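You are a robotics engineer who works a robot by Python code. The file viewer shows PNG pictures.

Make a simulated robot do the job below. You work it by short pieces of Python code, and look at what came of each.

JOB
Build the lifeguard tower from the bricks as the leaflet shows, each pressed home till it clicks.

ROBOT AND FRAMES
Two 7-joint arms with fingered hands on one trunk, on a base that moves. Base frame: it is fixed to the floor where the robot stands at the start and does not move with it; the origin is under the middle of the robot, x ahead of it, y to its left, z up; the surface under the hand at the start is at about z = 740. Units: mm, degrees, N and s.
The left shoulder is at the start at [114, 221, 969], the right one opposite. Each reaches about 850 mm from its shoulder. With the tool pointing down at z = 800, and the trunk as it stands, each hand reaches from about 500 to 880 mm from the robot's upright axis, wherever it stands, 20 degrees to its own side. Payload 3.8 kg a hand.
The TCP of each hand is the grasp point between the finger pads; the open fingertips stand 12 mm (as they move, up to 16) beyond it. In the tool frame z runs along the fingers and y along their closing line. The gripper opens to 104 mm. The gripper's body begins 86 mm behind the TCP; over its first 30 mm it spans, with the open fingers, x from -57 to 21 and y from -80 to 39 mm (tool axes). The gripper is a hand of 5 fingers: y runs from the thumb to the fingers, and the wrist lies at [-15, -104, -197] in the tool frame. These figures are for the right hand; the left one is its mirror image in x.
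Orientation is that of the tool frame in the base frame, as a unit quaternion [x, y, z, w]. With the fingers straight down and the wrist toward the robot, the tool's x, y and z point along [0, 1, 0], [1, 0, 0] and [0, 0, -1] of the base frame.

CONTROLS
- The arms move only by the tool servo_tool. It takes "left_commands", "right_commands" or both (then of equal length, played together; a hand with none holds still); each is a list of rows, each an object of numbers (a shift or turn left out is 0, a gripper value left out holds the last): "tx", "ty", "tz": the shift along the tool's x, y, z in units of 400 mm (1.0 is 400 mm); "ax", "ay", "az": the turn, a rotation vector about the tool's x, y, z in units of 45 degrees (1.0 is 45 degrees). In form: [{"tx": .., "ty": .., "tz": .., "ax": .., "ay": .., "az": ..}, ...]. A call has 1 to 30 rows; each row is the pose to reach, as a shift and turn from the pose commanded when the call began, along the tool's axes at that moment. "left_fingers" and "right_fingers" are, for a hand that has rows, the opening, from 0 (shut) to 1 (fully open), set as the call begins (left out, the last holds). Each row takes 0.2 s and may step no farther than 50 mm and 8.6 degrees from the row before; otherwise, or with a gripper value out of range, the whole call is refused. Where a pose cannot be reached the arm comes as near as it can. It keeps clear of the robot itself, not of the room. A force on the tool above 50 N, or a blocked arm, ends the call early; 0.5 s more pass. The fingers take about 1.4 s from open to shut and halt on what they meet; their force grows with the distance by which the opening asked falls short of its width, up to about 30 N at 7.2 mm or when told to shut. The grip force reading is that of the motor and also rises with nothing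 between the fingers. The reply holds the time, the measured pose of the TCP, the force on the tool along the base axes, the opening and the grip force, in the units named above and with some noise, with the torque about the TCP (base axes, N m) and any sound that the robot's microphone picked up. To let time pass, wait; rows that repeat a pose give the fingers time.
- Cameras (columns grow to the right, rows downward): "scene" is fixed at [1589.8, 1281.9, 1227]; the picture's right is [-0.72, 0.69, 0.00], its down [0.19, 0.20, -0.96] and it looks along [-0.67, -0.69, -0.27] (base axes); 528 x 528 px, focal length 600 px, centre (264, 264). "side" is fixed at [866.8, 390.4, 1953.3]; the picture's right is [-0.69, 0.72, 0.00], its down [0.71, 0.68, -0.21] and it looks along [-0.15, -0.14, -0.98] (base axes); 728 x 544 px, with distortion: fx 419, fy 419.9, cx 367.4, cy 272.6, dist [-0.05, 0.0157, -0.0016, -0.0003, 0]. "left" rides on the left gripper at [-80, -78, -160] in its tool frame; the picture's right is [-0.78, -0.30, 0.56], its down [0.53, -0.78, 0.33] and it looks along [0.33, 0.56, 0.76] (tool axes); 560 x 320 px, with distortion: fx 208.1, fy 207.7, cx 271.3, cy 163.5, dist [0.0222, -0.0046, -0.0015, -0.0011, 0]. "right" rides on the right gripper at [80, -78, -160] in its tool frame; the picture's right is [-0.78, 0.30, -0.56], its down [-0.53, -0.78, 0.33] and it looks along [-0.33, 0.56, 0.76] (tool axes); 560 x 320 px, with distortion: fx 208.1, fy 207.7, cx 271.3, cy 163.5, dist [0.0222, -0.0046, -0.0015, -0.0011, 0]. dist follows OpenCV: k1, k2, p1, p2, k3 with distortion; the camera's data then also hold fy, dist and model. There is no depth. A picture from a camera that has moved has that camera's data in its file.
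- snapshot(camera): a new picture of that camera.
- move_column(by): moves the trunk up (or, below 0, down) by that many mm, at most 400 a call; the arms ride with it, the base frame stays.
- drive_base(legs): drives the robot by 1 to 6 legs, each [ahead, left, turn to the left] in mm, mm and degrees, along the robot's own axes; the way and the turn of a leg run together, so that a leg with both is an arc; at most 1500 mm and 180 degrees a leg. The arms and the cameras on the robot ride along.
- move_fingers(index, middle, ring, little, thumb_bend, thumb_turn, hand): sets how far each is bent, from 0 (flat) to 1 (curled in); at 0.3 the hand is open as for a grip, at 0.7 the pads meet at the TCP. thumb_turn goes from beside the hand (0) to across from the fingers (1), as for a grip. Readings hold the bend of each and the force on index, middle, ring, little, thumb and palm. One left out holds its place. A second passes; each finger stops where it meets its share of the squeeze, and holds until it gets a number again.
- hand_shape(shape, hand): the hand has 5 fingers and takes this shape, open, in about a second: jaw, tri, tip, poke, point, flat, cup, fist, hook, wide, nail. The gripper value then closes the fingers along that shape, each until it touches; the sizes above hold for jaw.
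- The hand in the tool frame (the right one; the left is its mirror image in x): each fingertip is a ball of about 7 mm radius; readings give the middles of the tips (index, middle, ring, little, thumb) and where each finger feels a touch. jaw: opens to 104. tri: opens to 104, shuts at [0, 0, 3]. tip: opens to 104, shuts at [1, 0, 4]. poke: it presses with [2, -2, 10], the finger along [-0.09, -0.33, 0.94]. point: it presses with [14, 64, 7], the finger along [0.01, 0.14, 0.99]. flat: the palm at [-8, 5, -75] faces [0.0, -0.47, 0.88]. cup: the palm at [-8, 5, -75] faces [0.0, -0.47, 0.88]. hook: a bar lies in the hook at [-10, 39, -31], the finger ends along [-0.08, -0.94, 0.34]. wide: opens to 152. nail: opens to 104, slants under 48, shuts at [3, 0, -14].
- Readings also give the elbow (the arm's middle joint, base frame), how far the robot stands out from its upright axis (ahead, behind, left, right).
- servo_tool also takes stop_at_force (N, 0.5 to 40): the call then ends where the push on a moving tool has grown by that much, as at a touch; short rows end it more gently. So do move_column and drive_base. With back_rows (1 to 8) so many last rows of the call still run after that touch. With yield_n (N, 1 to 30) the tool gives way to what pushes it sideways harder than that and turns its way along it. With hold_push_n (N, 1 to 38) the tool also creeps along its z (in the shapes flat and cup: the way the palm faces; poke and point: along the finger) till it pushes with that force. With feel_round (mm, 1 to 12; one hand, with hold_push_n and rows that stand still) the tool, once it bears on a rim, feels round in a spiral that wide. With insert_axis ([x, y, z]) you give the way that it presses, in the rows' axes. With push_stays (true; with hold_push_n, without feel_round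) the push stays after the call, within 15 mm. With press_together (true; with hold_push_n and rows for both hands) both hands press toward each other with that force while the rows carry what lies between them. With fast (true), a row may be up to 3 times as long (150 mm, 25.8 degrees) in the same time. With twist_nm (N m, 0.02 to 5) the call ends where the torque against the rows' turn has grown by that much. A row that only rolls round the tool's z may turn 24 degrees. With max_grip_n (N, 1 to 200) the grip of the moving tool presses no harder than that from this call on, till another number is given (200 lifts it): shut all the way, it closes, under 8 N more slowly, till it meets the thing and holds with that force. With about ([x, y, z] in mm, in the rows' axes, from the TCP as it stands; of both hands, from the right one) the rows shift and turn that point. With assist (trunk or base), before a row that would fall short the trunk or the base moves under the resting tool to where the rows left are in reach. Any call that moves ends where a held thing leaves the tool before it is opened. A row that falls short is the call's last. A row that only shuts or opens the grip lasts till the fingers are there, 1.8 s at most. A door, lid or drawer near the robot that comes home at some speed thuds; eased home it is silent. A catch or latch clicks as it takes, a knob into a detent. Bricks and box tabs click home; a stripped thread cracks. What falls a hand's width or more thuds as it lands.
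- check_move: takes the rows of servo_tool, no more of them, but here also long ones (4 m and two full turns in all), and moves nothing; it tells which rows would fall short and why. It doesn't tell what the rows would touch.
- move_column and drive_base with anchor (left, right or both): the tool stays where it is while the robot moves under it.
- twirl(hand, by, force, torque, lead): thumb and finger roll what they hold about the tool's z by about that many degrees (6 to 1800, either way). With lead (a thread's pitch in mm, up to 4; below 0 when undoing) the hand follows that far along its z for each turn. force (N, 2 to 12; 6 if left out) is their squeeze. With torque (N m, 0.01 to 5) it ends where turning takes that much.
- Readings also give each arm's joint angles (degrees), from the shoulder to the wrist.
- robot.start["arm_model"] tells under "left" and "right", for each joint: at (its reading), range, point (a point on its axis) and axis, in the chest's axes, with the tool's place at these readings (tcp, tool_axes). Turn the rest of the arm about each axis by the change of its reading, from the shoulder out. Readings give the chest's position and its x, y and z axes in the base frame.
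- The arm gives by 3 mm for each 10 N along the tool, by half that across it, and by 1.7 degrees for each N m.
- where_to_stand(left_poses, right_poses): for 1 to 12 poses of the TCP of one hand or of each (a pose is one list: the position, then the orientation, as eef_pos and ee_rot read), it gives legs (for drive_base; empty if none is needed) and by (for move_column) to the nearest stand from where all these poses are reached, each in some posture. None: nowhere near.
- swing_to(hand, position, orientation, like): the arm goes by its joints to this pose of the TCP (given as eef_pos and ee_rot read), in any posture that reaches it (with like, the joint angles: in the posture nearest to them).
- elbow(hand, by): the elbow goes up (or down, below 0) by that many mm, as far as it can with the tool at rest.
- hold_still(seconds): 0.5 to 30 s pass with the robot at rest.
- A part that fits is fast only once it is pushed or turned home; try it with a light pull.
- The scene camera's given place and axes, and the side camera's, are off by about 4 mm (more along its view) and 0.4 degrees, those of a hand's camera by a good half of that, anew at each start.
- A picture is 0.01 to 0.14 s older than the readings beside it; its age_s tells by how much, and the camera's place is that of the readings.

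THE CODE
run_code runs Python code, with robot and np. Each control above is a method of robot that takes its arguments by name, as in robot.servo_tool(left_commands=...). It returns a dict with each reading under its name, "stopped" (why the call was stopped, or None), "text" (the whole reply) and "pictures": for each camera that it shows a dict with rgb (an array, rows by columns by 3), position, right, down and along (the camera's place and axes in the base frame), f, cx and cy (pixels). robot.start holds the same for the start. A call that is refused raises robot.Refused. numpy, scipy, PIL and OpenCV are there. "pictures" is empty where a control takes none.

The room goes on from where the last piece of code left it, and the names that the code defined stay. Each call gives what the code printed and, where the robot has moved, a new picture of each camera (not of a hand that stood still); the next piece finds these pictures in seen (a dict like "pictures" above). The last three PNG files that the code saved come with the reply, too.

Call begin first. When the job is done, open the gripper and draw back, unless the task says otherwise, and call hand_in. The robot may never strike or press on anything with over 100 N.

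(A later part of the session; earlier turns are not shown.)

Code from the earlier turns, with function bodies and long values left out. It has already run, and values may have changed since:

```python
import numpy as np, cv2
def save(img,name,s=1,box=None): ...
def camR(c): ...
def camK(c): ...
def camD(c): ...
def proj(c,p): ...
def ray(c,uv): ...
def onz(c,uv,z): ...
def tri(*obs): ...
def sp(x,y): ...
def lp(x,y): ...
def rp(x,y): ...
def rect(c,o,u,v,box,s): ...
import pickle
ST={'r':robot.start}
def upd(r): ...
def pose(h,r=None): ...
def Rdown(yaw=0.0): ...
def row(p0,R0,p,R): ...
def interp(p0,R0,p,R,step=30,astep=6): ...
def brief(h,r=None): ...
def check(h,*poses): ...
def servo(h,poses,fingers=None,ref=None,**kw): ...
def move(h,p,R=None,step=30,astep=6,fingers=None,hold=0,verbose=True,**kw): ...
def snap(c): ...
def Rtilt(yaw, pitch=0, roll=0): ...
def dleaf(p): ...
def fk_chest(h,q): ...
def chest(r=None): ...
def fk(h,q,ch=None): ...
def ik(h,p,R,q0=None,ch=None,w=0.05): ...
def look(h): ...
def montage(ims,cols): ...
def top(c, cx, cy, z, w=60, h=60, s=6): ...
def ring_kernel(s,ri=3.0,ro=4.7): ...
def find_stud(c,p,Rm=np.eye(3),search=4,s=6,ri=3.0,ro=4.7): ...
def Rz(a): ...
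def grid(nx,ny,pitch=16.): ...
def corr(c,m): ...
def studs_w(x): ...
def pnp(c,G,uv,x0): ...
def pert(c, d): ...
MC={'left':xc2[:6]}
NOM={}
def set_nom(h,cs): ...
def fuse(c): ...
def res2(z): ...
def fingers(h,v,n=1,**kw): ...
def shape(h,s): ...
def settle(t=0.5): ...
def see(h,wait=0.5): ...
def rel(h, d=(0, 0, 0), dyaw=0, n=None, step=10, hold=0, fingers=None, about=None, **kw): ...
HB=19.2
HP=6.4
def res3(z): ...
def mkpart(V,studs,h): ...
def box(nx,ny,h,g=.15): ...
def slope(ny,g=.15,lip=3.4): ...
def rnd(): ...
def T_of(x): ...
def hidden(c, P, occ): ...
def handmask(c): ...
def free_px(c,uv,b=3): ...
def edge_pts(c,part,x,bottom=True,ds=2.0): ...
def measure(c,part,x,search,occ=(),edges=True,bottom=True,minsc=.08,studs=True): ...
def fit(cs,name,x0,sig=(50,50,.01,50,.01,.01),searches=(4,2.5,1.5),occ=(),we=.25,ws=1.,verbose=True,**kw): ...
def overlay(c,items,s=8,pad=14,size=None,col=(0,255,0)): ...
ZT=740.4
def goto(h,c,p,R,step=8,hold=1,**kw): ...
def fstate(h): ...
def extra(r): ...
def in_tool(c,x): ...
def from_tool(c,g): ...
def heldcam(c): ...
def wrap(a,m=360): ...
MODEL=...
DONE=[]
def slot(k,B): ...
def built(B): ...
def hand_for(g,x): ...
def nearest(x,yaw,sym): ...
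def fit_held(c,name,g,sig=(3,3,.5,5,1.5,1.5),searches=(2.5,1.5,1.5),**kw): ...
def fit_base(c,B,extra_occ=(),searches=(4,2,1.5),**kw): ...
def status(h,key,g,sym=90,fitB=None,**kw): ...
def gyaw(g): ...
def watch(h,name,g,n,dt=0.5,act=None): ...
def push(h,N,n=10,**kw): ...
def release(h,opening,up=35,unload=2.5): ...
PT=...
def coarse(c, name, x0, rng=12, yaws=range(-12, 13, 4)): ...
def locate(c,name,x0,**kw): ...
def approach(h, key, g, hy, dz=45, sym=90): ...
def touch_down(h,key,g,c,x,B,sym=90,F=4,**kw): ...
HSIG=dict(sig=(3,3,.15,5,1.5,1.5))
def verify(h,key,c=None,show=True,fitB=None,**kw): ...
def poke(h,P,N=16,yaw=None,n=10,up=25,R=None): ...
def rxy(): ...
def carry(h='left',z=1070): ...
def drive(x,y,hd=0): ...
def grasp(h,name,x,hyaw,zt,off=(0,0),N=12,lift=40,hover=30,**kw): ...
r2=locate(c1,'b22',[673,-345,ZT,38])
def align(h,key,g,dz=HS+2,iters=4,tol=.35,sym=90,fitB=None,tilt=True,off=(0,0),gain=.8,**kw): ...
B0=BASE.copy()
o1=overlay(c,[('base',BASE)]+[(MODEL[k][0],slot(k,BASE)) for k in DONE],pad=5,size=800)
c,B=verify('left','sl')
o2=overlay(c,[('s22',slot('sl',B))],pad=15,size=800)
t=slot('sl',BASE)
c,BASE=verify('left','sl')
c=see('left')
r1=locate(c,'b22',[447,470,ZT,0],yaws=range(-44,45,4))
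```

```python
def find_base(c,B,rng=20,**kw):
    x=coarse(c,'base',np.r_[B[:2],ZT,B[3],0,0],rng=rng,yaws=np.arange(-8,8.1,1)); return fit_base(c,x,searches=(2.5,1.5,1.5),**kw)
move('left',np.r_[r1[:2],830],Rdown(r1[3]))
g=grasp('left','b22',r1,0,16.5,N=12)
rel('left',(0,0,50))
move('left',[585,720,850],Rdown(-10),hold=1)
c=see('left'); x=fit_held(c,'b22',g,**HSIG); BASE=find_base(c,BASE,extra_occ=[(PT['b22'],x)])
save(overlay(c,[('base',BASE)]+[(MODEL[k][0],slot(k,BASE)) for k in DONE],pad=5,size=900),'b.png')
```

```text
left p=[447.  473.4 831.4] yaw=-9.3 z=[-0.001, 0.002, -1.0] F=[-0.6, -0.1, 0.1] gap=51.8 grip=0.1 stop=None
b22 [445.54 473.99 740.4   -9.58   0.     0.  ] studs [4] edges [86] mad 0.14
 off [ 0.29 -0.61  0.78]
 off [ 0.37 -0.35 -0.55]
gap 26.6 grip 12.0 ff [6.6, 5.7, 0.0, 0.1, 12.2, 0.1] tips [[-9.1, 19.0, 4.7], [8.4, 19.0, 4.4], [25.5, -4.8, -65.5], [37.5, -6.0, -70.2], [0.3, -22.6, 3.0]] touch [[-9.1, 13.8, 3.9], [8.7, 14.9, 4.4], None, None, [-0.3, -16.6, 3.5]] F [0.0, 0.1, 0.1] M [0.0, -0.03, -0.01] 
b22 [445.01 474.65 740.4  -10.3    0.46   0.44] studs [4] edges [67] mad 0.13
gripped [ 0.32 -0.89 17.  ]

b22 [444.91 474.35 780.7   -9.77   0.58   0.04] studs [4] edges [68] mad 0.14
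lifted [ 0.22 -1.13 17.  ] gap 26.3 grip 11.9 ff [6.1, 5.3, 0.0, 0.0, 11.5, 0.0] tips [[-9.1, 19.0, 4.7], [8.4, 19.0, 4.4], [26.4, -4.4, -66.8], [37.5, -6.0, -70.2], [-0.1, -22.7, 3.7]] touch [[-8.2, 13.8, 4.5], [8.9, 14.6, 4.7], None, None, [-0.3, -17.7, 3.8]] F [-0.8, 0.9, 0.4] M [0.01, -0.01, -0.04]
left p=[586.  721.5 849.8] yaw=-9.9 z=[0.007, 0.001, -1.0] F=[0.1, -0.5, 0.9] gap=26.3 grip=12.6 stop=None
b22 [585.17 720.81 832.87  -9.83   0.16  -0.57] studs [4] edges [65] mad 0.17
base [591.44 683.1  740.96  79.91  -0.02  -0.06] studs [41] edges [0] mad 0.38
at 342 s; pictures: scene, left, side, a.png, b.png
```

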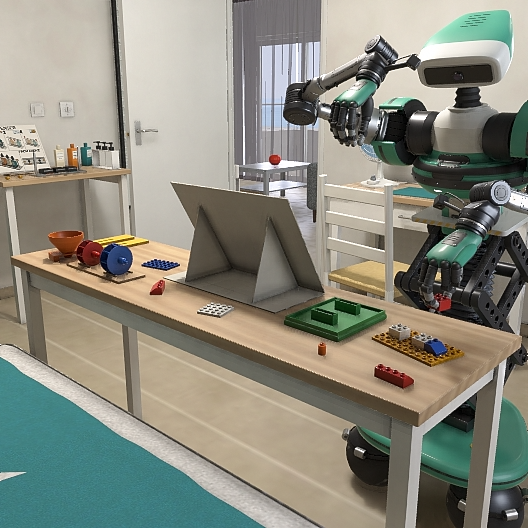

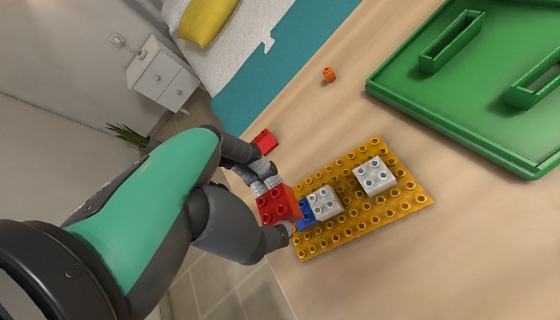

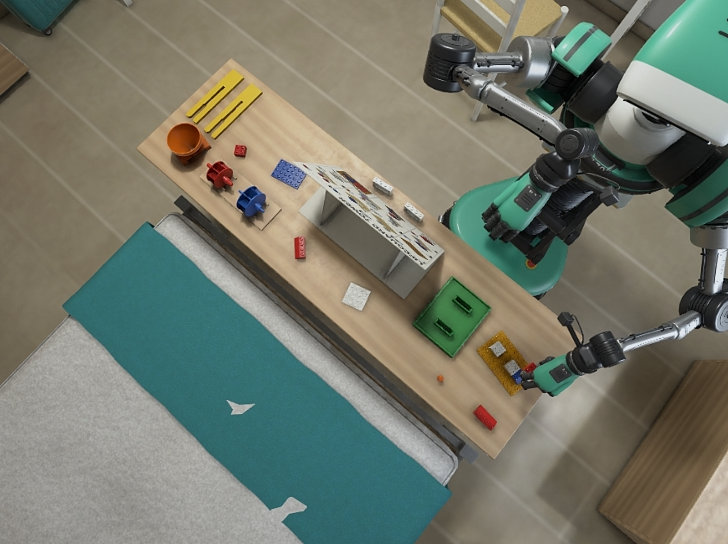

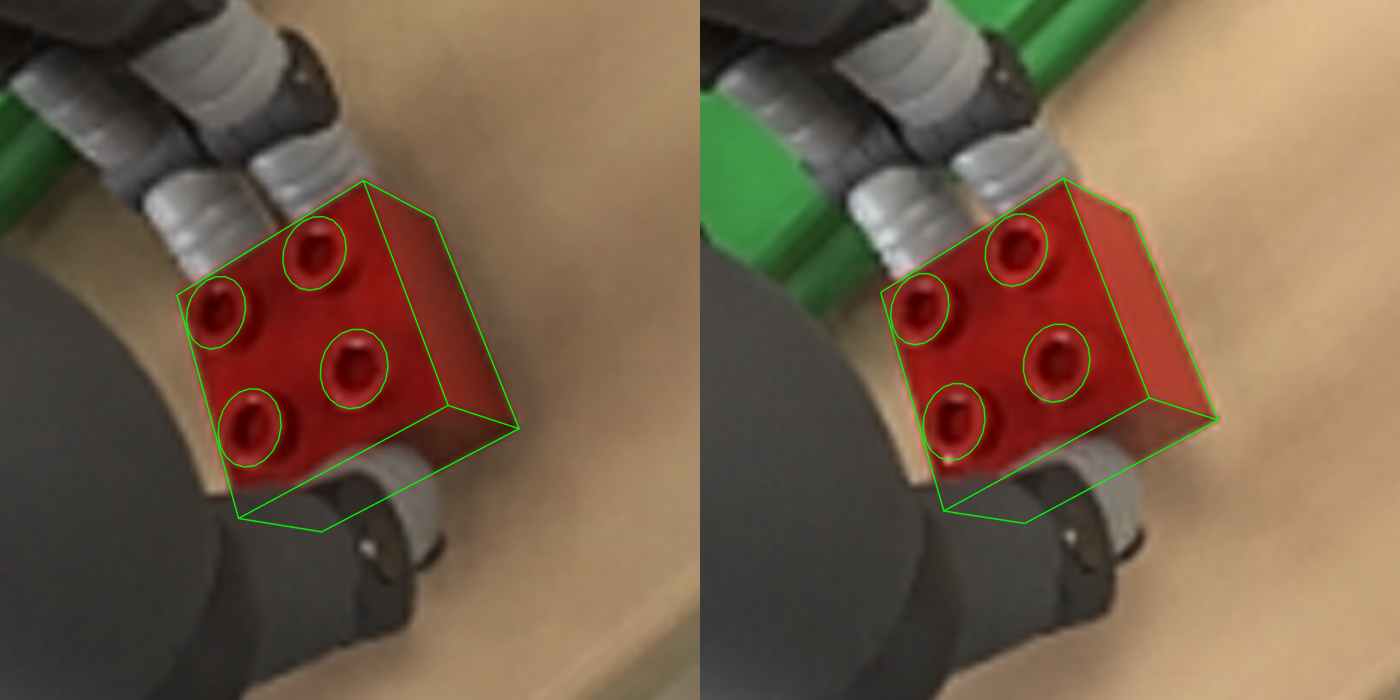

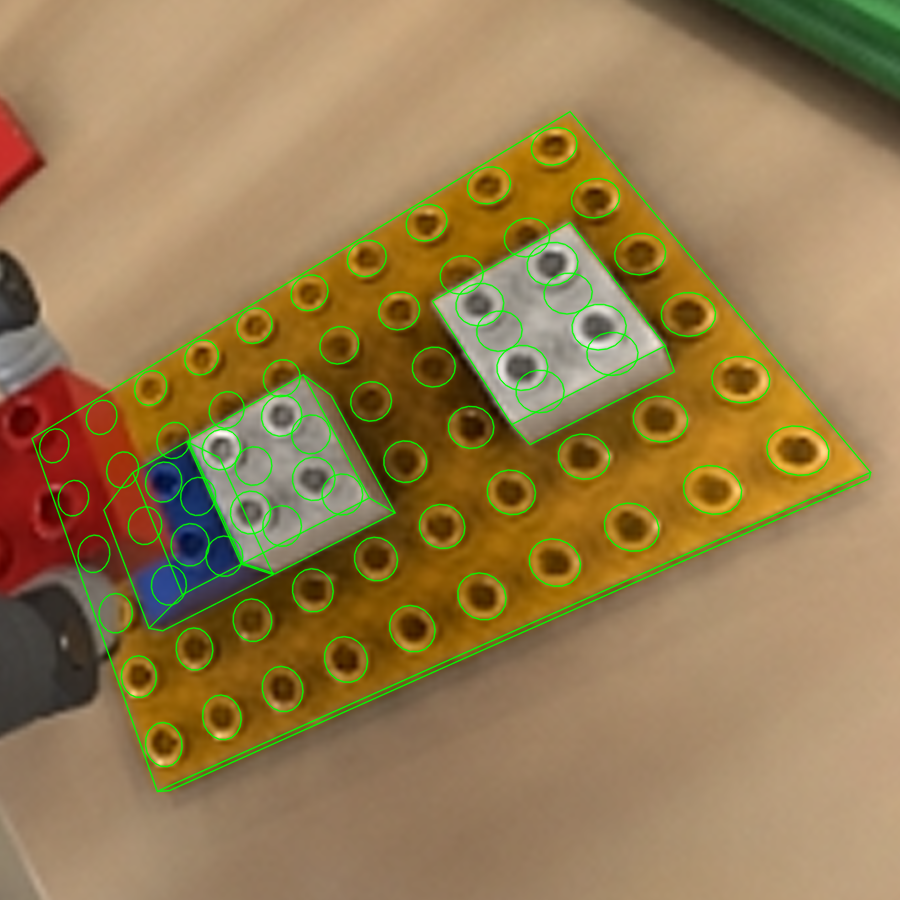

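```python
def set_and_press(h,key,g,sym=90,N=16,grip=18,off=(0,0),**kw):
    global BASE
    c,x,B,g=align(h,key,g,sym=sym,off=off,occ=built(BASE),**HSIG,**kw); BASE=B
    o=touch_down(h,key,g,c,x,B,sym=sym,occ=built(B),**HSIG,**kw)
    if not o: return None,g
    c,x,B,g=o; e=x-nearest(slot(key,B),x[3],sym)
    if np.hypot(*e[:2])>1.2 or e[2]>4.2 or abs(wrap(e[3]))>2.5: print('NOT SEATED'); save(overlay(c,[(MODEL[key][0],x)],pad=30,size=900),'a.png'); return None,g
    r=push(h,6,4); txt=r['text']
    if 'click' not in txt: r=push(h,N,10,max_grip_n=grip); txt+=r['text']
    print(fstate(h))
    c,x,B,g=status(h,key,g,sym=sym,occ=built(B),sig=(3,3,1,5,3,3),**kw); BASE=B
    save(overlay(c,[(MODEL[key][0],slot(key,B))],pad=30,size=900),'a.png')
    return 'click' in txt,g
approach('left','r2',g,-10,dz=30)
ok,g=set_and_press('left','r2',g)
if ok: release('left',0.48,up=40,unload=4); DONE.append('r2'); c,BASE=verify('left','r2')
```

```text
left p=[596.2 698.1 812.9] yaw=-10.0 z=[-0.003, -0.005, -1.0] F=[-0.5, -0.1, 0.9] gap=26.3 grip=12.8 stop=None
err [-0.44 -0.69 29.35  0.44  0.1  -0.02] in tool [ 0.09 -1.28 17.01] B [592.93 683.48 740.96  79.85]
err [-0.72  0.09  6.91 -0.36  0.19  0.42] in tool [ 0.28 -1.36 16.99] B [592.3  682.84 739.9   79.95]
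err [-0.09  0.02  6.97 -0.1  -0.01 -0.36] in tool [ 0.37 -1.2  16.98] B [592.32 682.51 740.99  79.91]
left p=[595.2 698.8 785.7] yaw=-10.4 z=[-0.002, -0.02, -1.0] F=[-0.4, 0.6, 1.4] gap=26.2 grip=12.4 stop=stoppe stopped in row 11 (left hand): the force on the tool changed
err [ 0.38  0.12  2.45 -0.05 -0.4   0.05] in tool [-0.1  -1.39 16.96] B [591.26 682.25 740.92  79.83] tcp [595.89 698.33 785.91] F [-0.7, 0.5, 1.1]
push 6 left p=[596.8 697.7 784.3] yaw=-10.4 z=[0.001, -0.02, -1.0] F=[-0.5, -0.1, 4.7] gap=26.5 grip=12.1 stop=None | 
push 16 left p=[596.  697.  779.6] yaw=-10.4 z=[0.008, -0.022, -1.0] F=[-2.8, -0.3, 16.8] gap=25.9 grip=17.8 stop=None | heard: click
gap 25.9 grip 17.8 ff [8.9, 9.0, 0.0, 0.1, 20.1, 0.0] tips [[-7.5, 17.7, 4.2], [8.4, 17.8, 3.1], [26.4, -4.4, -66.8], [37.5, -6.0, -70.2], [-0.1, -22.7, 3.7]] touch [[-8.0, 14.6, 3.9], [9.4, 13.5, 2.8], None, None, [-0.5, -18.1, 2.9]] F [-2.8, -0.3, 16.8] M [-0.03, 0.11, 0.0]
err [ 1.5   0.76 -1.78  0.04  0.07 -1.44] in tool [ 1.23 -0.81 16.32] B [591.46 681.46 740.46  79.8 ] tcp [596.24 697.01 780.6 ] F [-1.2, 0.2, 16.3]
open 50.1 [-0.3, 0.1, 0.2] 
left p=[598.  697.7 814.8] yaw=-10.4 z=[0.001, -0.02, -1.0] F=[-0.6, -0.9, -0.5] gap=50.1 grip=0.1 stop=None 
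r2 lateral (height taken as home) [ 0.13  0.05 -0.   -0.03  0.   -0.  ]
r2 height/tilt (place taken as right) [ 0.    0.    0.27 -0.    0.16 -0.06]
at 360 s; pictures: scene, left, side, a.png
```

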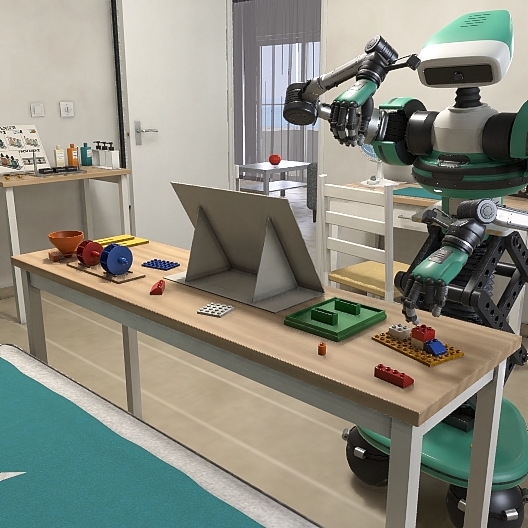

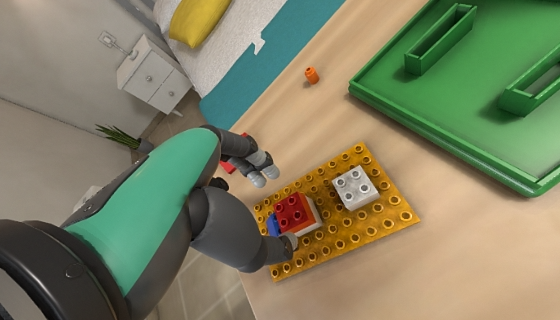

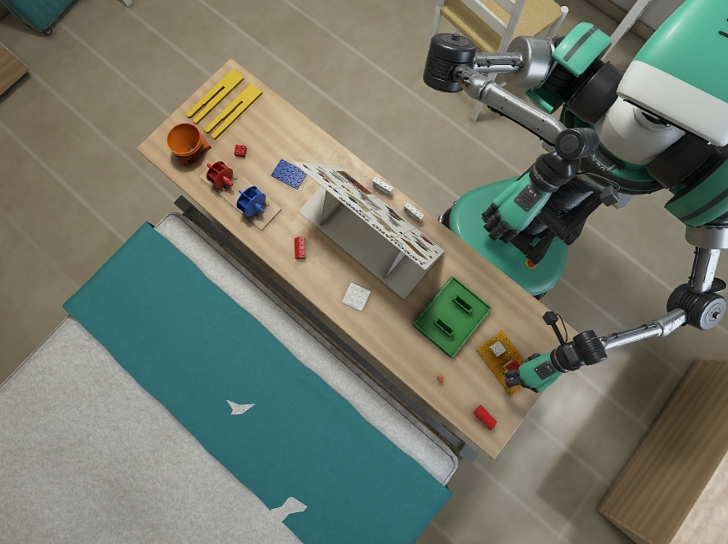

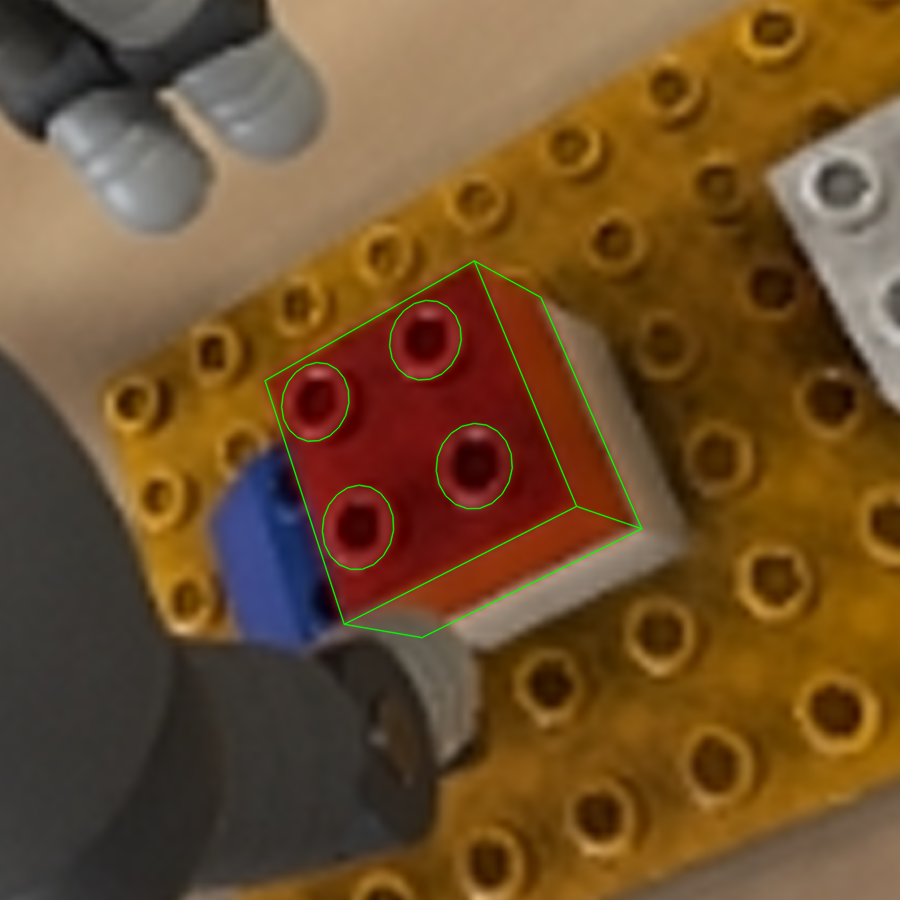

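```python
rel('left',(0,0,40)); carry(); fingers('left',0.5)
drive(60,-430)
move('left',[540,-260,1000],Rdown(0))
move('left',[665,-320,840],Rdown(-53),hold=1)
c=see('left'); r2=locate(c,'b22',r2); print(ST['r']['left_elbow'])
g=grasp('left','b22',r2,-90,16.5,N=12)
```

```text
left p=[ 439.9  763.3 1069.1] yaw=0.3 z=[0.006, 0.006, -1.0] F=[-1.4, 0.2, 0.0] gap=50.1 grip=0.0 stop=None
at [  58.7 -429.4    0.4] None 
left p=[ 540.6 -258.8 1000.1] yaw=0.3 z=[0.004, 0.007, -1.0] F=[1.2, -0.9, -0.4] gap=51.6 grip=0.1 stop=None
left p=[ 664.9 -322.4  841.1] yaw=-53.2 z=[-0.002, -0.007, -1.0] F=[0.1, 0.3, -0.3] gap=51.6 grip=0.1 stop=None
b22 [ 674.05 -345.16  740.4    37.54   -0.     -0.  ] studs [4] edges [94] mad 0.16
[329.0, -71.6, 982.0]
b22 [ 674.14 -345.6   740.4    37.4    -0.     -0.  ] studs [4] edges [84] mad 0.24
 off [-0.24 -0.33 -0.43]
gap 27.1 grip 11.8 ff [6.9, 5.0, 0.0, 0.0, 11.9, 0.1] tips [[-9.4, 18.3, 4.3], [9.8, 19.2, 2.5], [24.6, -4.7, -65.0], [36.5, -5.8, -70.6], [0.7, -22.8, 2.3]] touch [[-7.5, 12.9, 3.7], [8.9, 13.9, 2.4], None, None, [-0.2, -18.2, 3.3]] F [-0.6, 0.2, 0.4] M [0.01, 0.04, -0.01] 
b22 [ 673.58 -343.1   740.4    36.26    0.84   -1.22] studs [4] edges [65] mad 0.17
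gripped [ 0.81 -1.5  16.92]

b22 [ 673.02 -343.05  779.31   35.67    1.01   -0.8 ] studs [4] edges [64] mad 0.15
lifted [ 1.01 -1.76 16.93] gap 26.3 grip 12.1 ff [6.4, 5.1, 0.0, 0.0, 11.3, 0.0] tips [[-8.7, 17.5, 4.1], [9.8, 19.2, 2.5], [24.6, -4.7, -65.0], [36.5, -5.8, -70.6], [0.7, -22.8, 2.3]] touch [[-7.3, 12.4, 4.2], [8.7, 14.4, 2.6], None, None, [-0.2, -18.0, 2.8]] F [-0.6, -0.4, -0.6] M [-0.01, -0.01, -0.01]
at 386 s; pictures: scene, right, left, side, a.png
```

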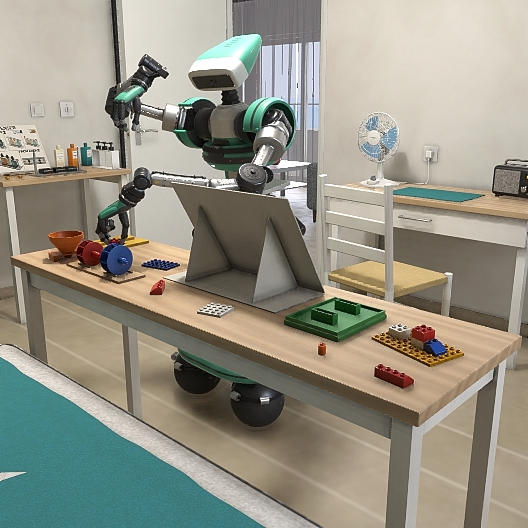

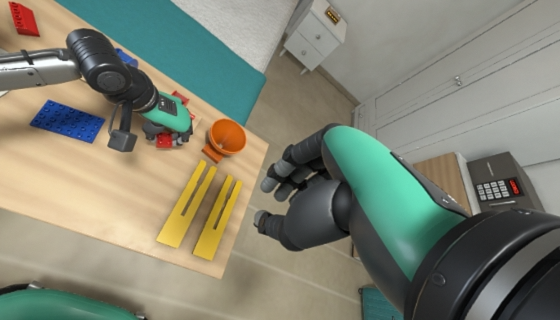

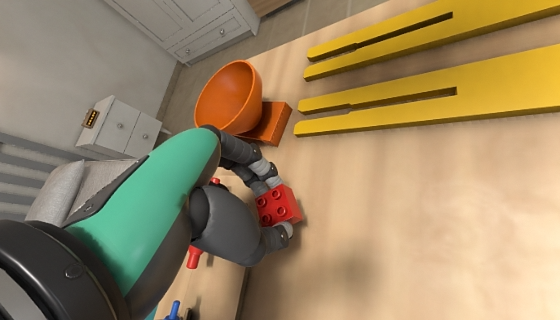

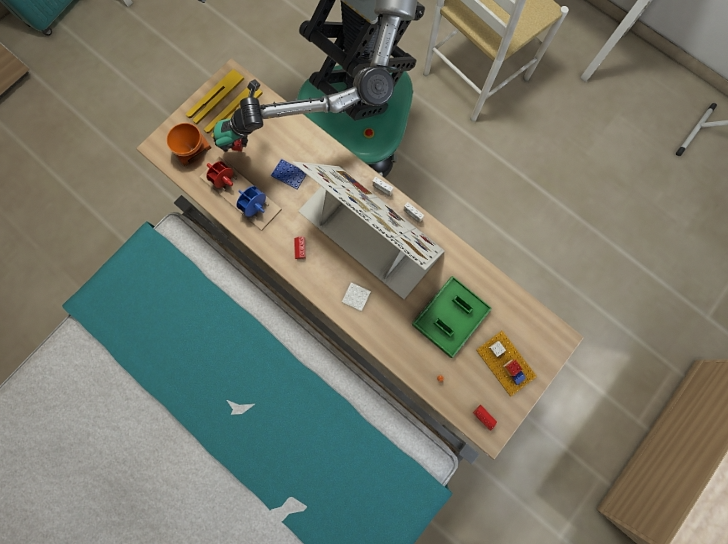

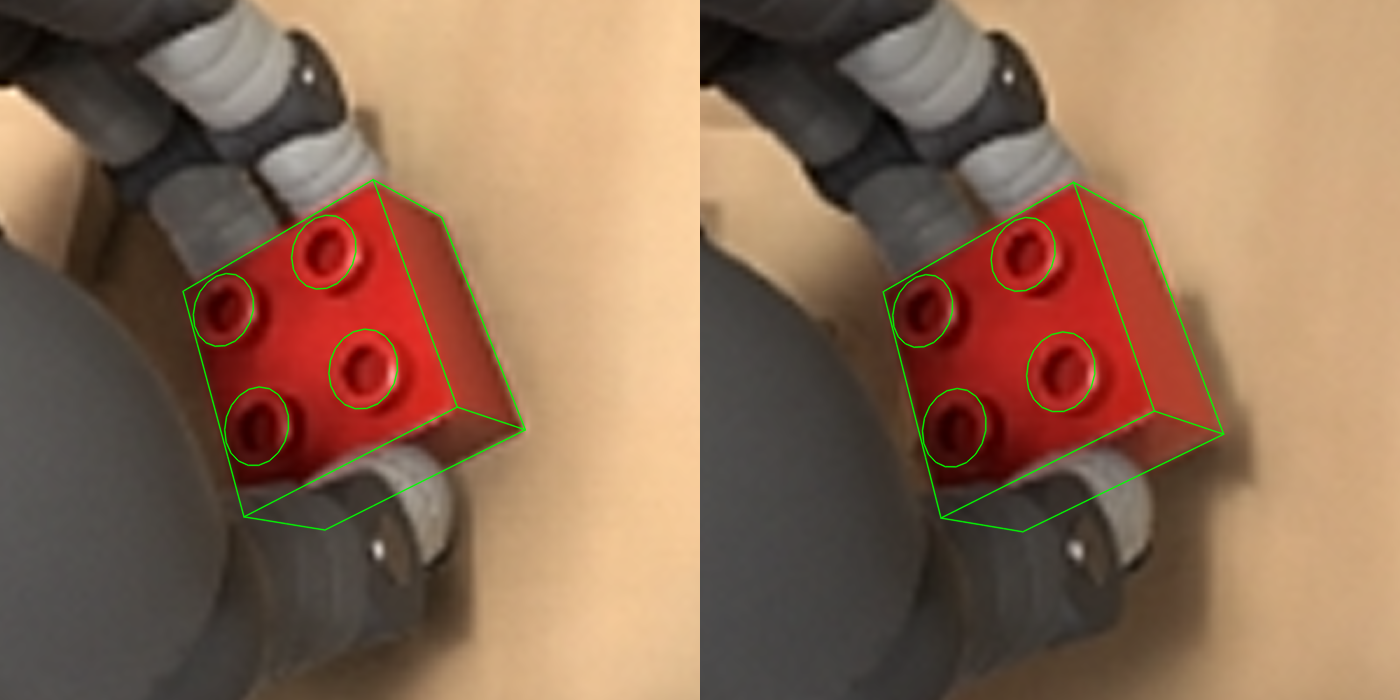

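```python
rel('left',(0,0,70)); move('left',[540,-270,1000],Rdown(0)); carry()
drive(20,475)
move('left',[585,720,870],Rdown(-10),hold=1)
c=see('left'); x=fit_held(c,'b22',g,**HSIG); g=in_tool(c,x); BASE=find_base(c,BASE,extra_occ=[(PT['b22'],x)])
approach('left','r1',g,-10,dz=35)
ok,g=set_and_press('left','r1',g)
if ok: release('left',0.48,up=40,unload=4); DONE.append('r1'); c,BASE=verify('left','r1')
```

```text
left p=[ 540.5 -269.  1001.5] yaw=-0.2 z=[-0.0, -0.003, -1.0] F=[-0.4, 0.3, -0.9] gap=26.1 grip=12.2 stop=None
left p=[ 474.9 -135.5 1068.6] yaw=0.2 z=[-0.003, -0.003, -1.0] F=[-0.7, -0.4, 0.2] gap=25.7 grip=12.5 stop=None
at [ 24.9 482.   -0.4] None 
left p=[584.6 721.2 871. ] yaw=-10.2 z=[0.004, 0.001, -1.0] F=[0.0, 0.3, 0.1] gap=24.9 grip=12.1 stop=None
b22 [583.42 722.36 853.99  77.91   1.68  -0.24] studs [4] edges [67] mad 0.16
base [592.06 682.92 741.13  79.05   0.01  -0.02] studs [42] edges [0] mad 0.34
left p=[583.5 634.5 816. ] yaw=-8.8 z=[-0.004, -0.032, -0.999] F=[0.0, -0.4, -0.6] gap=26.0 grip=11.8 stop=None
err [-1.15 -1.19 33.76  1.38 -0.26  0.21] in tool [ 0.42 -1.59 16.94] B [592.77 682.55 740.22  79.08]
err [-0.01  0.35  6.85 -0.92  0.13 -0.44] in tool [ 0.61 -1.54 16.94] B [592.43 683.18 740.61  79.06]
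err [ 0.09 -0.05  6.65 -0.15 -0.48 -0.53] in tool [ 0.55 -1.36 16.95] B [592.16 682.75 741.23  79.11]
left p=[584.8 636.3 784.2] yaw=-9.2 z=[-0.004, -0.029, -1.0] F=[0.9, -0.4, 1.6] gap=25.1 grip=11.8 stop=stoppe stopped in row 13 (left hand): the force on the tool changed
err [ 0.84  0.35  2.1   0.1  -0.04 -0.59] in tool [ 0.73 -1.36 16.93] B [592.56 683.14 739.63  78.95] tcp [585.5  636.02 784.41] F [0.7, -0.3, 2.3]
push 6 left p=[585.5 635.3 783.9] yaw=-9.2 z=[-0.003, -0.031, -1.0] F=[-0.5, 0.3, 6.3] gap=25.5 grip=12.4 stop=None | 
push 16 left p=[585.4 635.3 780.6] yaw=-9.1 z=[0.006, -0.029, -1.0] F=[-0.9, 1.7, 17.7] gap=24.6 grip=18.5 stop=None | heard: click
gap 24.6 grip 18.5 ff [10.2, 8.3, 0.1, 0.0, 19.8, 0.1] tips [[-9.2, 16.5, 3.9], [8.4, 17.5, 3.5], [24.6, -4.7, -65.0], [36.5, -5.8, -70.6], [0.8, -23.1, 3.2]] touch [[-8.4, 13.3, 4.2], [8.4, 12.9, 2.8], None, None, [-0.6, -18.0, 3.2]] F [-0.9, 1.7, 17.7] M [-0.06, 0.03, 0.01]
err [ 1.44  0.67 -1.71  0.01 -0.36 -1.17] in tool [ 0.88 -1.25 16.19] B [592.62 682.1  740.3   78.97] tcp [585.92 635.11 780.52] F [-1.2, 1.1, 16.3]
open 50.6 [-0.5, -0.3, -0.4] 
left p=[585.8 636.2 814.8] yaw=-9.2 z=[-0.006, -0.026, -1.0] F=[0.4, -0.5, -0.4] gap=50.6 grip=0.1 stop=None 
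r1 lateral (height taken as home) [ 0.28  0.06 -0.    0.08  0.   -0.  ]
r1 height/tilt (place taken as right) [0.   0.   0.24 0.   0.11 0.38]
at 421 s; pictures: scene, right, left, side, a.png
```

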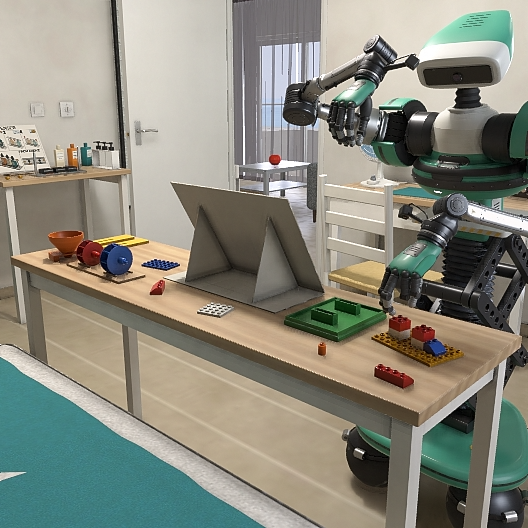

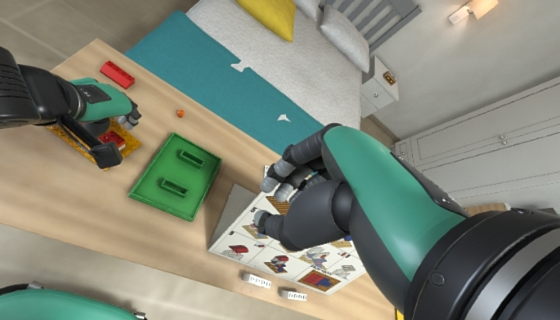

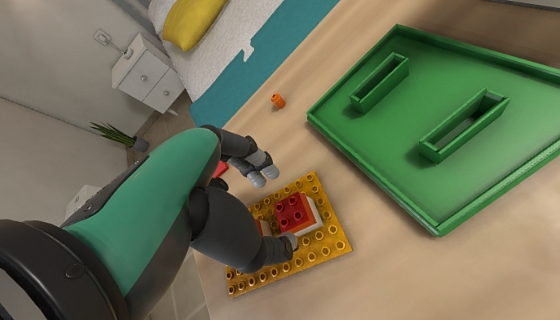

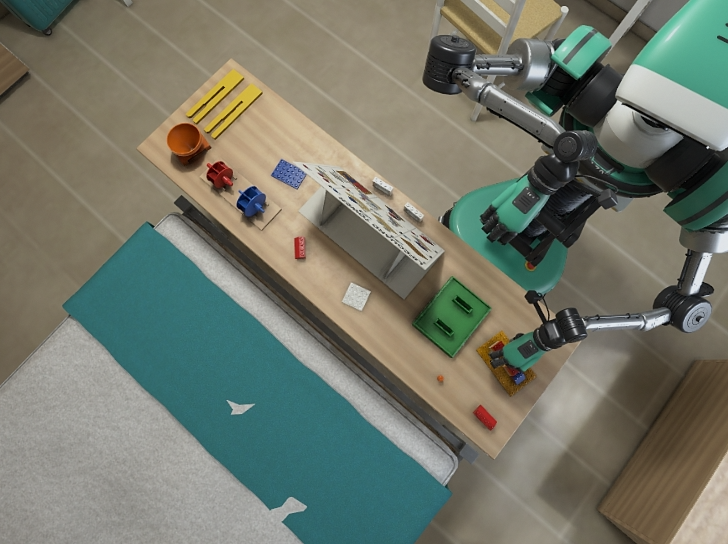

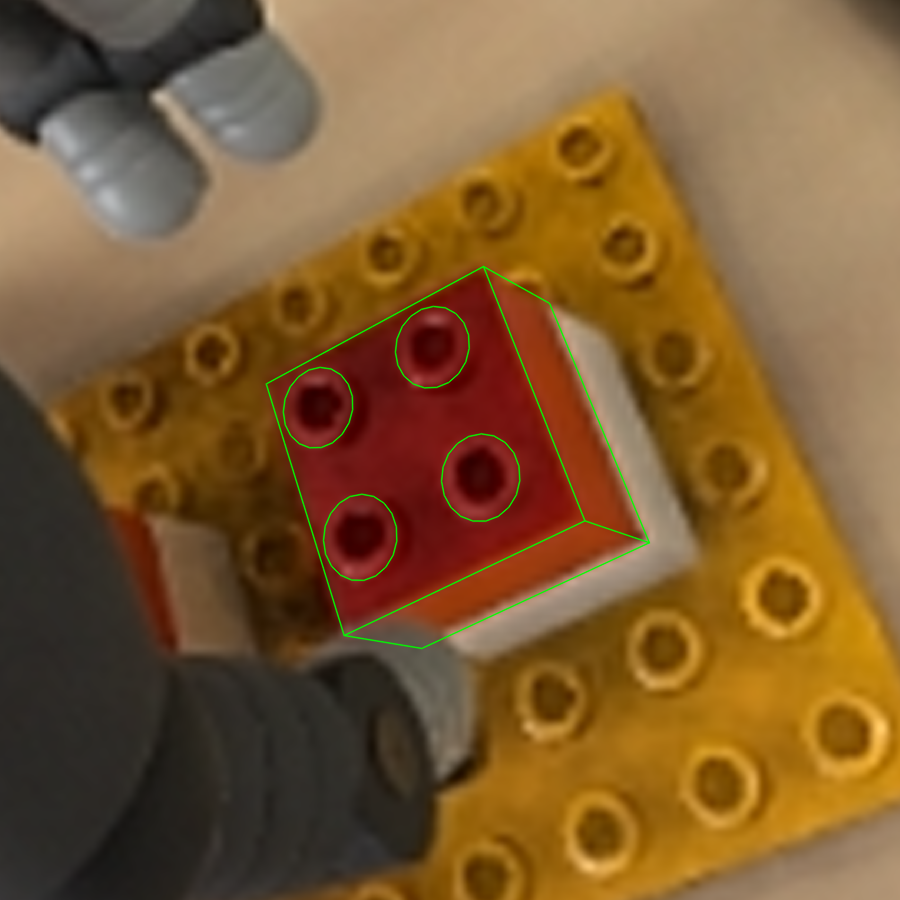

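```python
pickle.dump(dict(MC=MC,NOM=NOM,BASE=BASE,DONE=DONE),open('state.pkl','wb'))
rel('left',(0,0,40)); carry(); fingers('left',0.8)
drive(50,-470)
move('left',[540,-230,1000],Rdown(0))
move('left',[610,-185,830],Rdown(0),hold=1)
c=see('left'); print(ST['r']['left_elbow'])
save(top(c,622,-181,751,80,70,7),'a.png')
```

```text
left p=[ 446.5  768.9 1068.8] yaw=-0.4 z=[-0.001, -0.001, -1.0] F=[0.6, 0.5, -0.2] gap=50.6 grip=0.1 stop=None
at [  59.3 -481.5    0.4] None 
left p=[ 541.6 -229.1 1001.2] yaw=0.2 z=[-0.006, -0.003, -1.0] F=[-0.6, 0.2, 0.9] gap=83.4 grip=0.0 stop=None
left p=[ 608.6 -184.7  828.3] yaw=-0.0 z=[0.001, 0.001, -1.0] F=[-0.1, -0.1, -0.2] gap=83.4 grip=0.0 stop=None
[212.7, -27.8, 984.0]
at 435 s; pictures: scene, right, left, side, a.png
```

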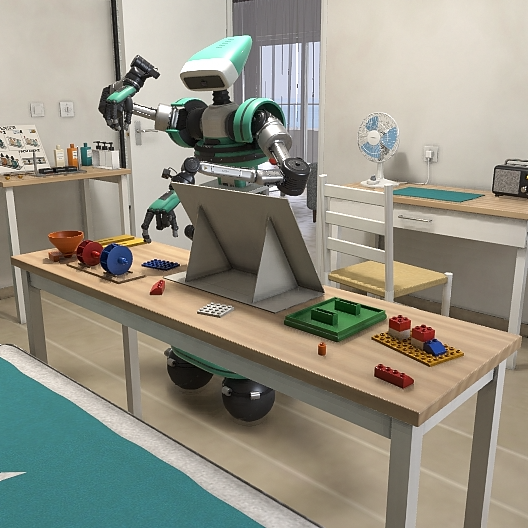

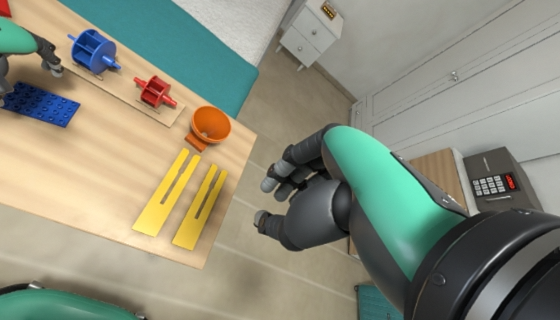

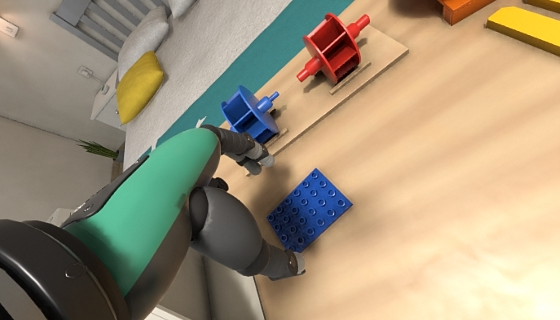

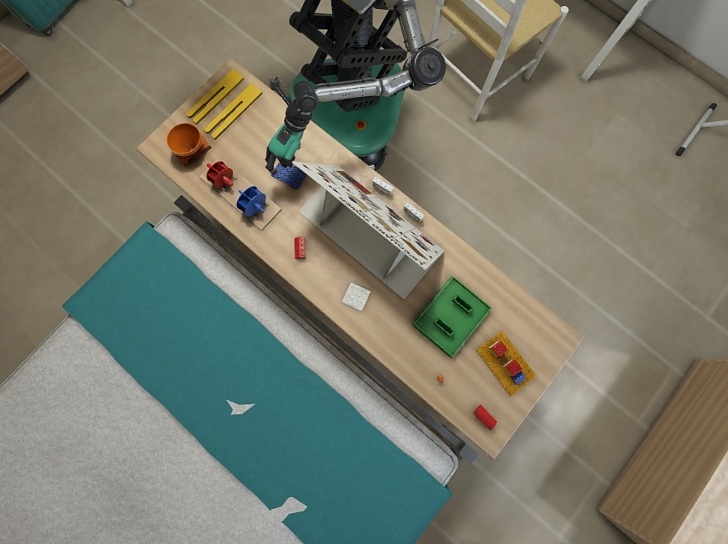

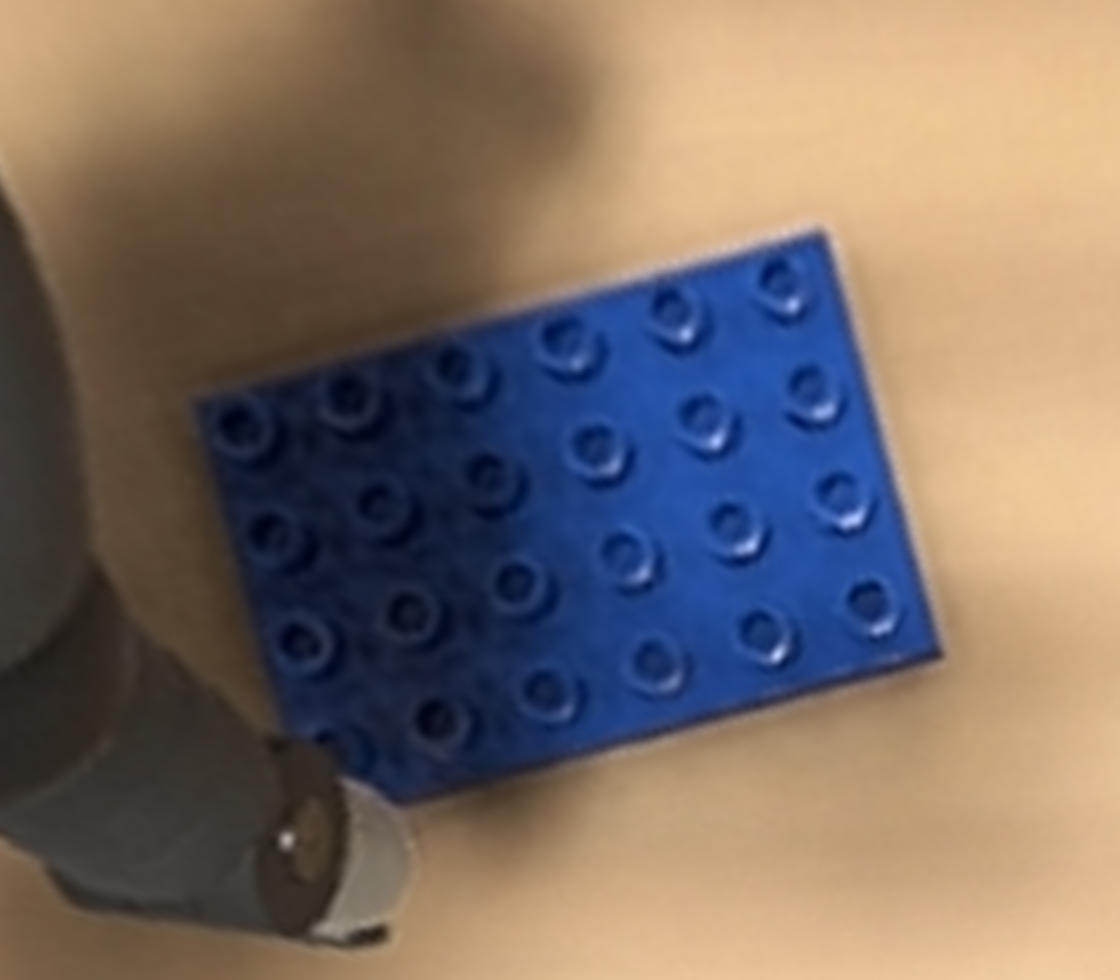

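```python
bp=locate(c,'p64',[618,-181,ZT,105],rng=7)
def grasp_flat(h,name,x,hyaw,N=10,off=(0,0),R=None):
    def tgt(x,dz): return np.r_[x[:2],x[2]+dz]+Rz(x[3])@np.r_[off,0],Rdown(x[3]+hyaw)
    r=move(h,*tgt(x,40),step=15,hold=1,verbose=False,stop_at_force=5)
    if r['stopped']: print('STOP',r['stopped']); return None
    c=see(h); x=fit(c,name,x); r=goto(h,c,*tgt(x,16),step=5,stop_at_force=4)
    if r['stopped']: print('STOP',r['stopped']); return None
    c=see(h); x=fit(c,name,x); p,R=tgt(x,16); print('off',p-c['tcp'][0])
    if np.linalg.norm((p-c['tcp'][0])[:2])>1.2: goto(h,c,p,R,stop_at_force=4)
    r=rel(h,(0,0,-8),step=.7,stop_at_force=2.5); print(brief(h)[:110]); print(fstate(h))
    r=fingers(h,0.0,3,max_grip_n=N,hold_push_n=2); settle(1.0); print(brief(h)); print(fstate(h),extra(r))
    c=see(h); x=fit(heldcam(c),name,x,sig=(50,50,.3,50,2,2)); g=in_tool(c,x); print('gripped',g[0]); save(overlay(c,[(name,x)],pad=20,size=900),'a.png')
    return g
fingers('left',0.76)
g=grasp_flat('left','p64',bp,-90)
```

```text
p64 [ 618.71 -180.04  740.4   105.4    -0.      0.  ] studs [23] edges [149] mad 0.16
p64 [ 619.43 -179.59  740.4   105.29   -0.      0.  ] studs [21] edges [142] mad 0.26
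p64 [ 619.54 -180.04  740.4   105.35   -0.      0.  ] studs [19] edges [116] mad 0.28
off [-0.5   0.21 -0.64]
left p=[ 619.6 -178.1  752.5] yaw=15.4 z=[0.006, 0.001, -1.0] F=[0.6, 0.3, 1.4] gap=79.0 grip=0.0 stop=stopped
gap 79.0 grip 0.0 ff [0.0, 1.4, 0.0, 0.1, 0.0, 0.0] tips [[-8.0, 47.2, 4.0], [7.9, 47.2, 3.7], [25.0, -8.1, -55.2], [36.5, -7.4, -61.0], [0.7, -46.7, 2.7]] touch [None, [12.5, 47.0, 12.0], None, None, None] F [0.6, 0.3, 1.4] M [-0.01, -0.06, 0.01]
left p=[ 619.4 -179.5  753.1] yaw=15.4 z=[0.004, -0.001, -1.0] F=[-0.5, -0.1, 3.3] gap=58.5 grip=5.4 stop=None
gap 58.5 grip 5.4 ff [1.8, 1.2, 0.1, 0.0, 3.8, 0.0] tips [[-8.7, 35.9, 3.8], [8.5, 36.1, 4.1], [25.2, -5.6, -61.1], [35.5, -7.3, -66.9], [-0.8, -37.2, 3.3]] touch [[-8.5, 32.1, 7.0], [9.0, 30.1, 7.1], None, None, [0.1, -32.1, 7.5]] F [-0.5, -0.1, 3.3] M [-0.01, 0.04, 0.01] 
p64 [ 618.76 -179.59  740.26  105.5    -0.13    0.38] studs [17] edges [103] mad 0.31
gripped [-0.22 -0.46 12.88]
at 447 s; pictures: scene, left, side, a.png
```

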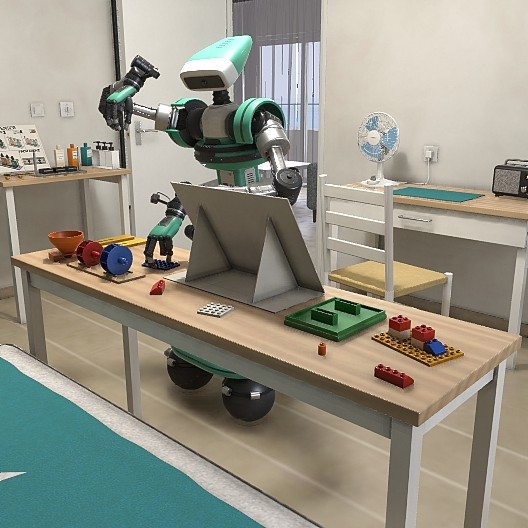

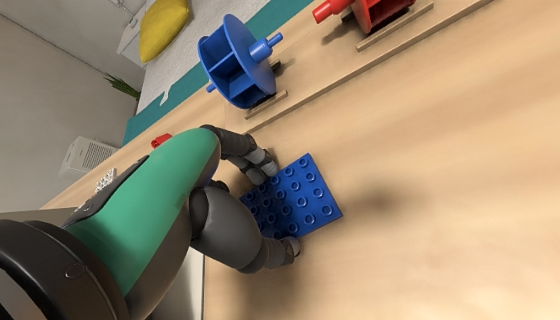

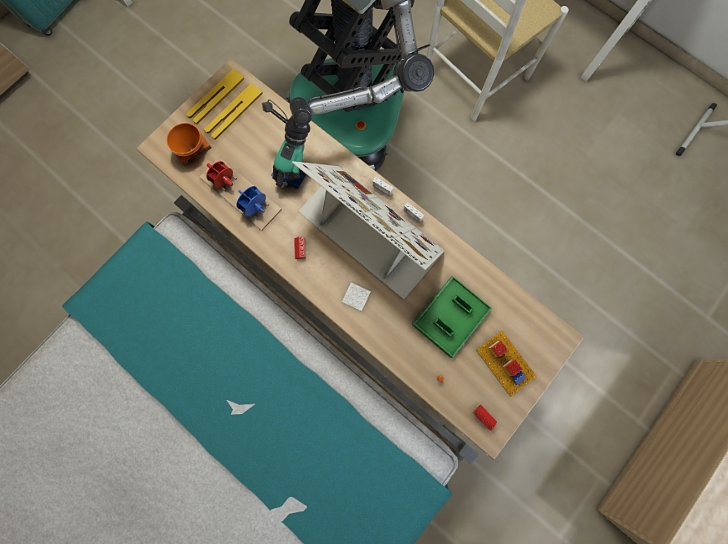

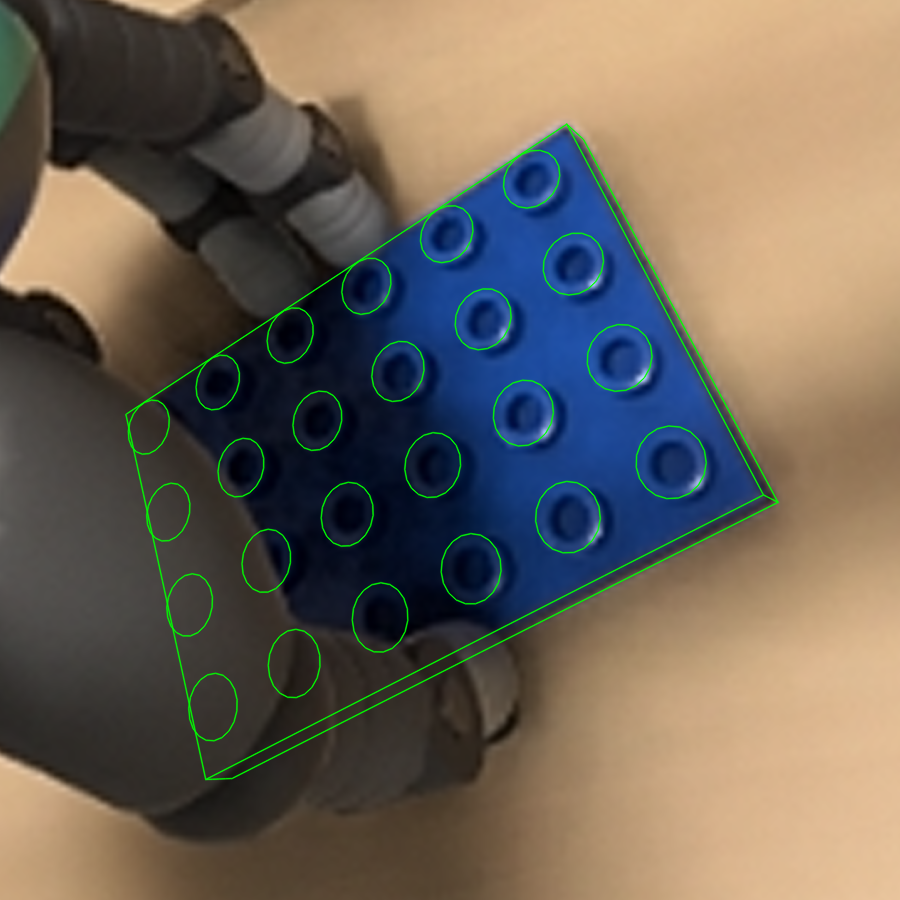

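```python
r=rel('left',(0,0,9),step=1.5); print(brief('left'),extra(r)); print(fstate('left'))
c=see('left',1.0); x=fit_held(c,'p64',g,sig=(5,5,5,5,5,5),searches=(4,2.5,1.5)); print(in_tool(c,x)[0],fstate('left'))
save(overlay(c,[('p64',x)],pad=20,size=900),'a.png')
```

```text
left p=[ 620.3 -180.4  760.4] yaw=15.4 z=[0.004, -0.001, -1.0] F=[-0.1, 1.5, 0.2] gap=39.8 grip=8.5 stop=None 
gap 39.8 grip 8.5 ff [1.3, 2.9, 0.1, 0.1, 5.3, 0.1] tips [[-7.8, 25.4, 3.7], [7.6, 27.6, 3.4], [25.2, -5.6, -61.1], [35.5, -7.3, -66.9], [-0.9, -26.8, 3.6]] touch [[-9.0, 27.3, 10.6], [7.5, 27.1, 11.2], None, None, [0.4, -29.3, 10.7]] F [-0.1, 1.5, 0.2] M [0.0, -0.03, -0.01]
p64 [ 621.24 -179.27  739.88  104.43   -0.24    0.15] studs [13] edges [127] mad 0.29
[ 0.13  1.5  21.46] gap 35.9 grip 9.0 ff [2.1, 0.0, 0.1, 0.0, 0.0, 0.1] tips [[-7.5, 23.0, 2.8], [8.6, 23.1, 2.3], [24.9, -3.3, -65.7], [36.8, -6.1, -69.6], [-1.0, -17.1, 0.9]] touch [[-11.3, 23.0, 11.3], None, None, None, None] F [0.2, -0.2, 2.5] M [-0.01, -0.07, -0.03]
at 450 s; pictures: scene, left, side, a.png
```

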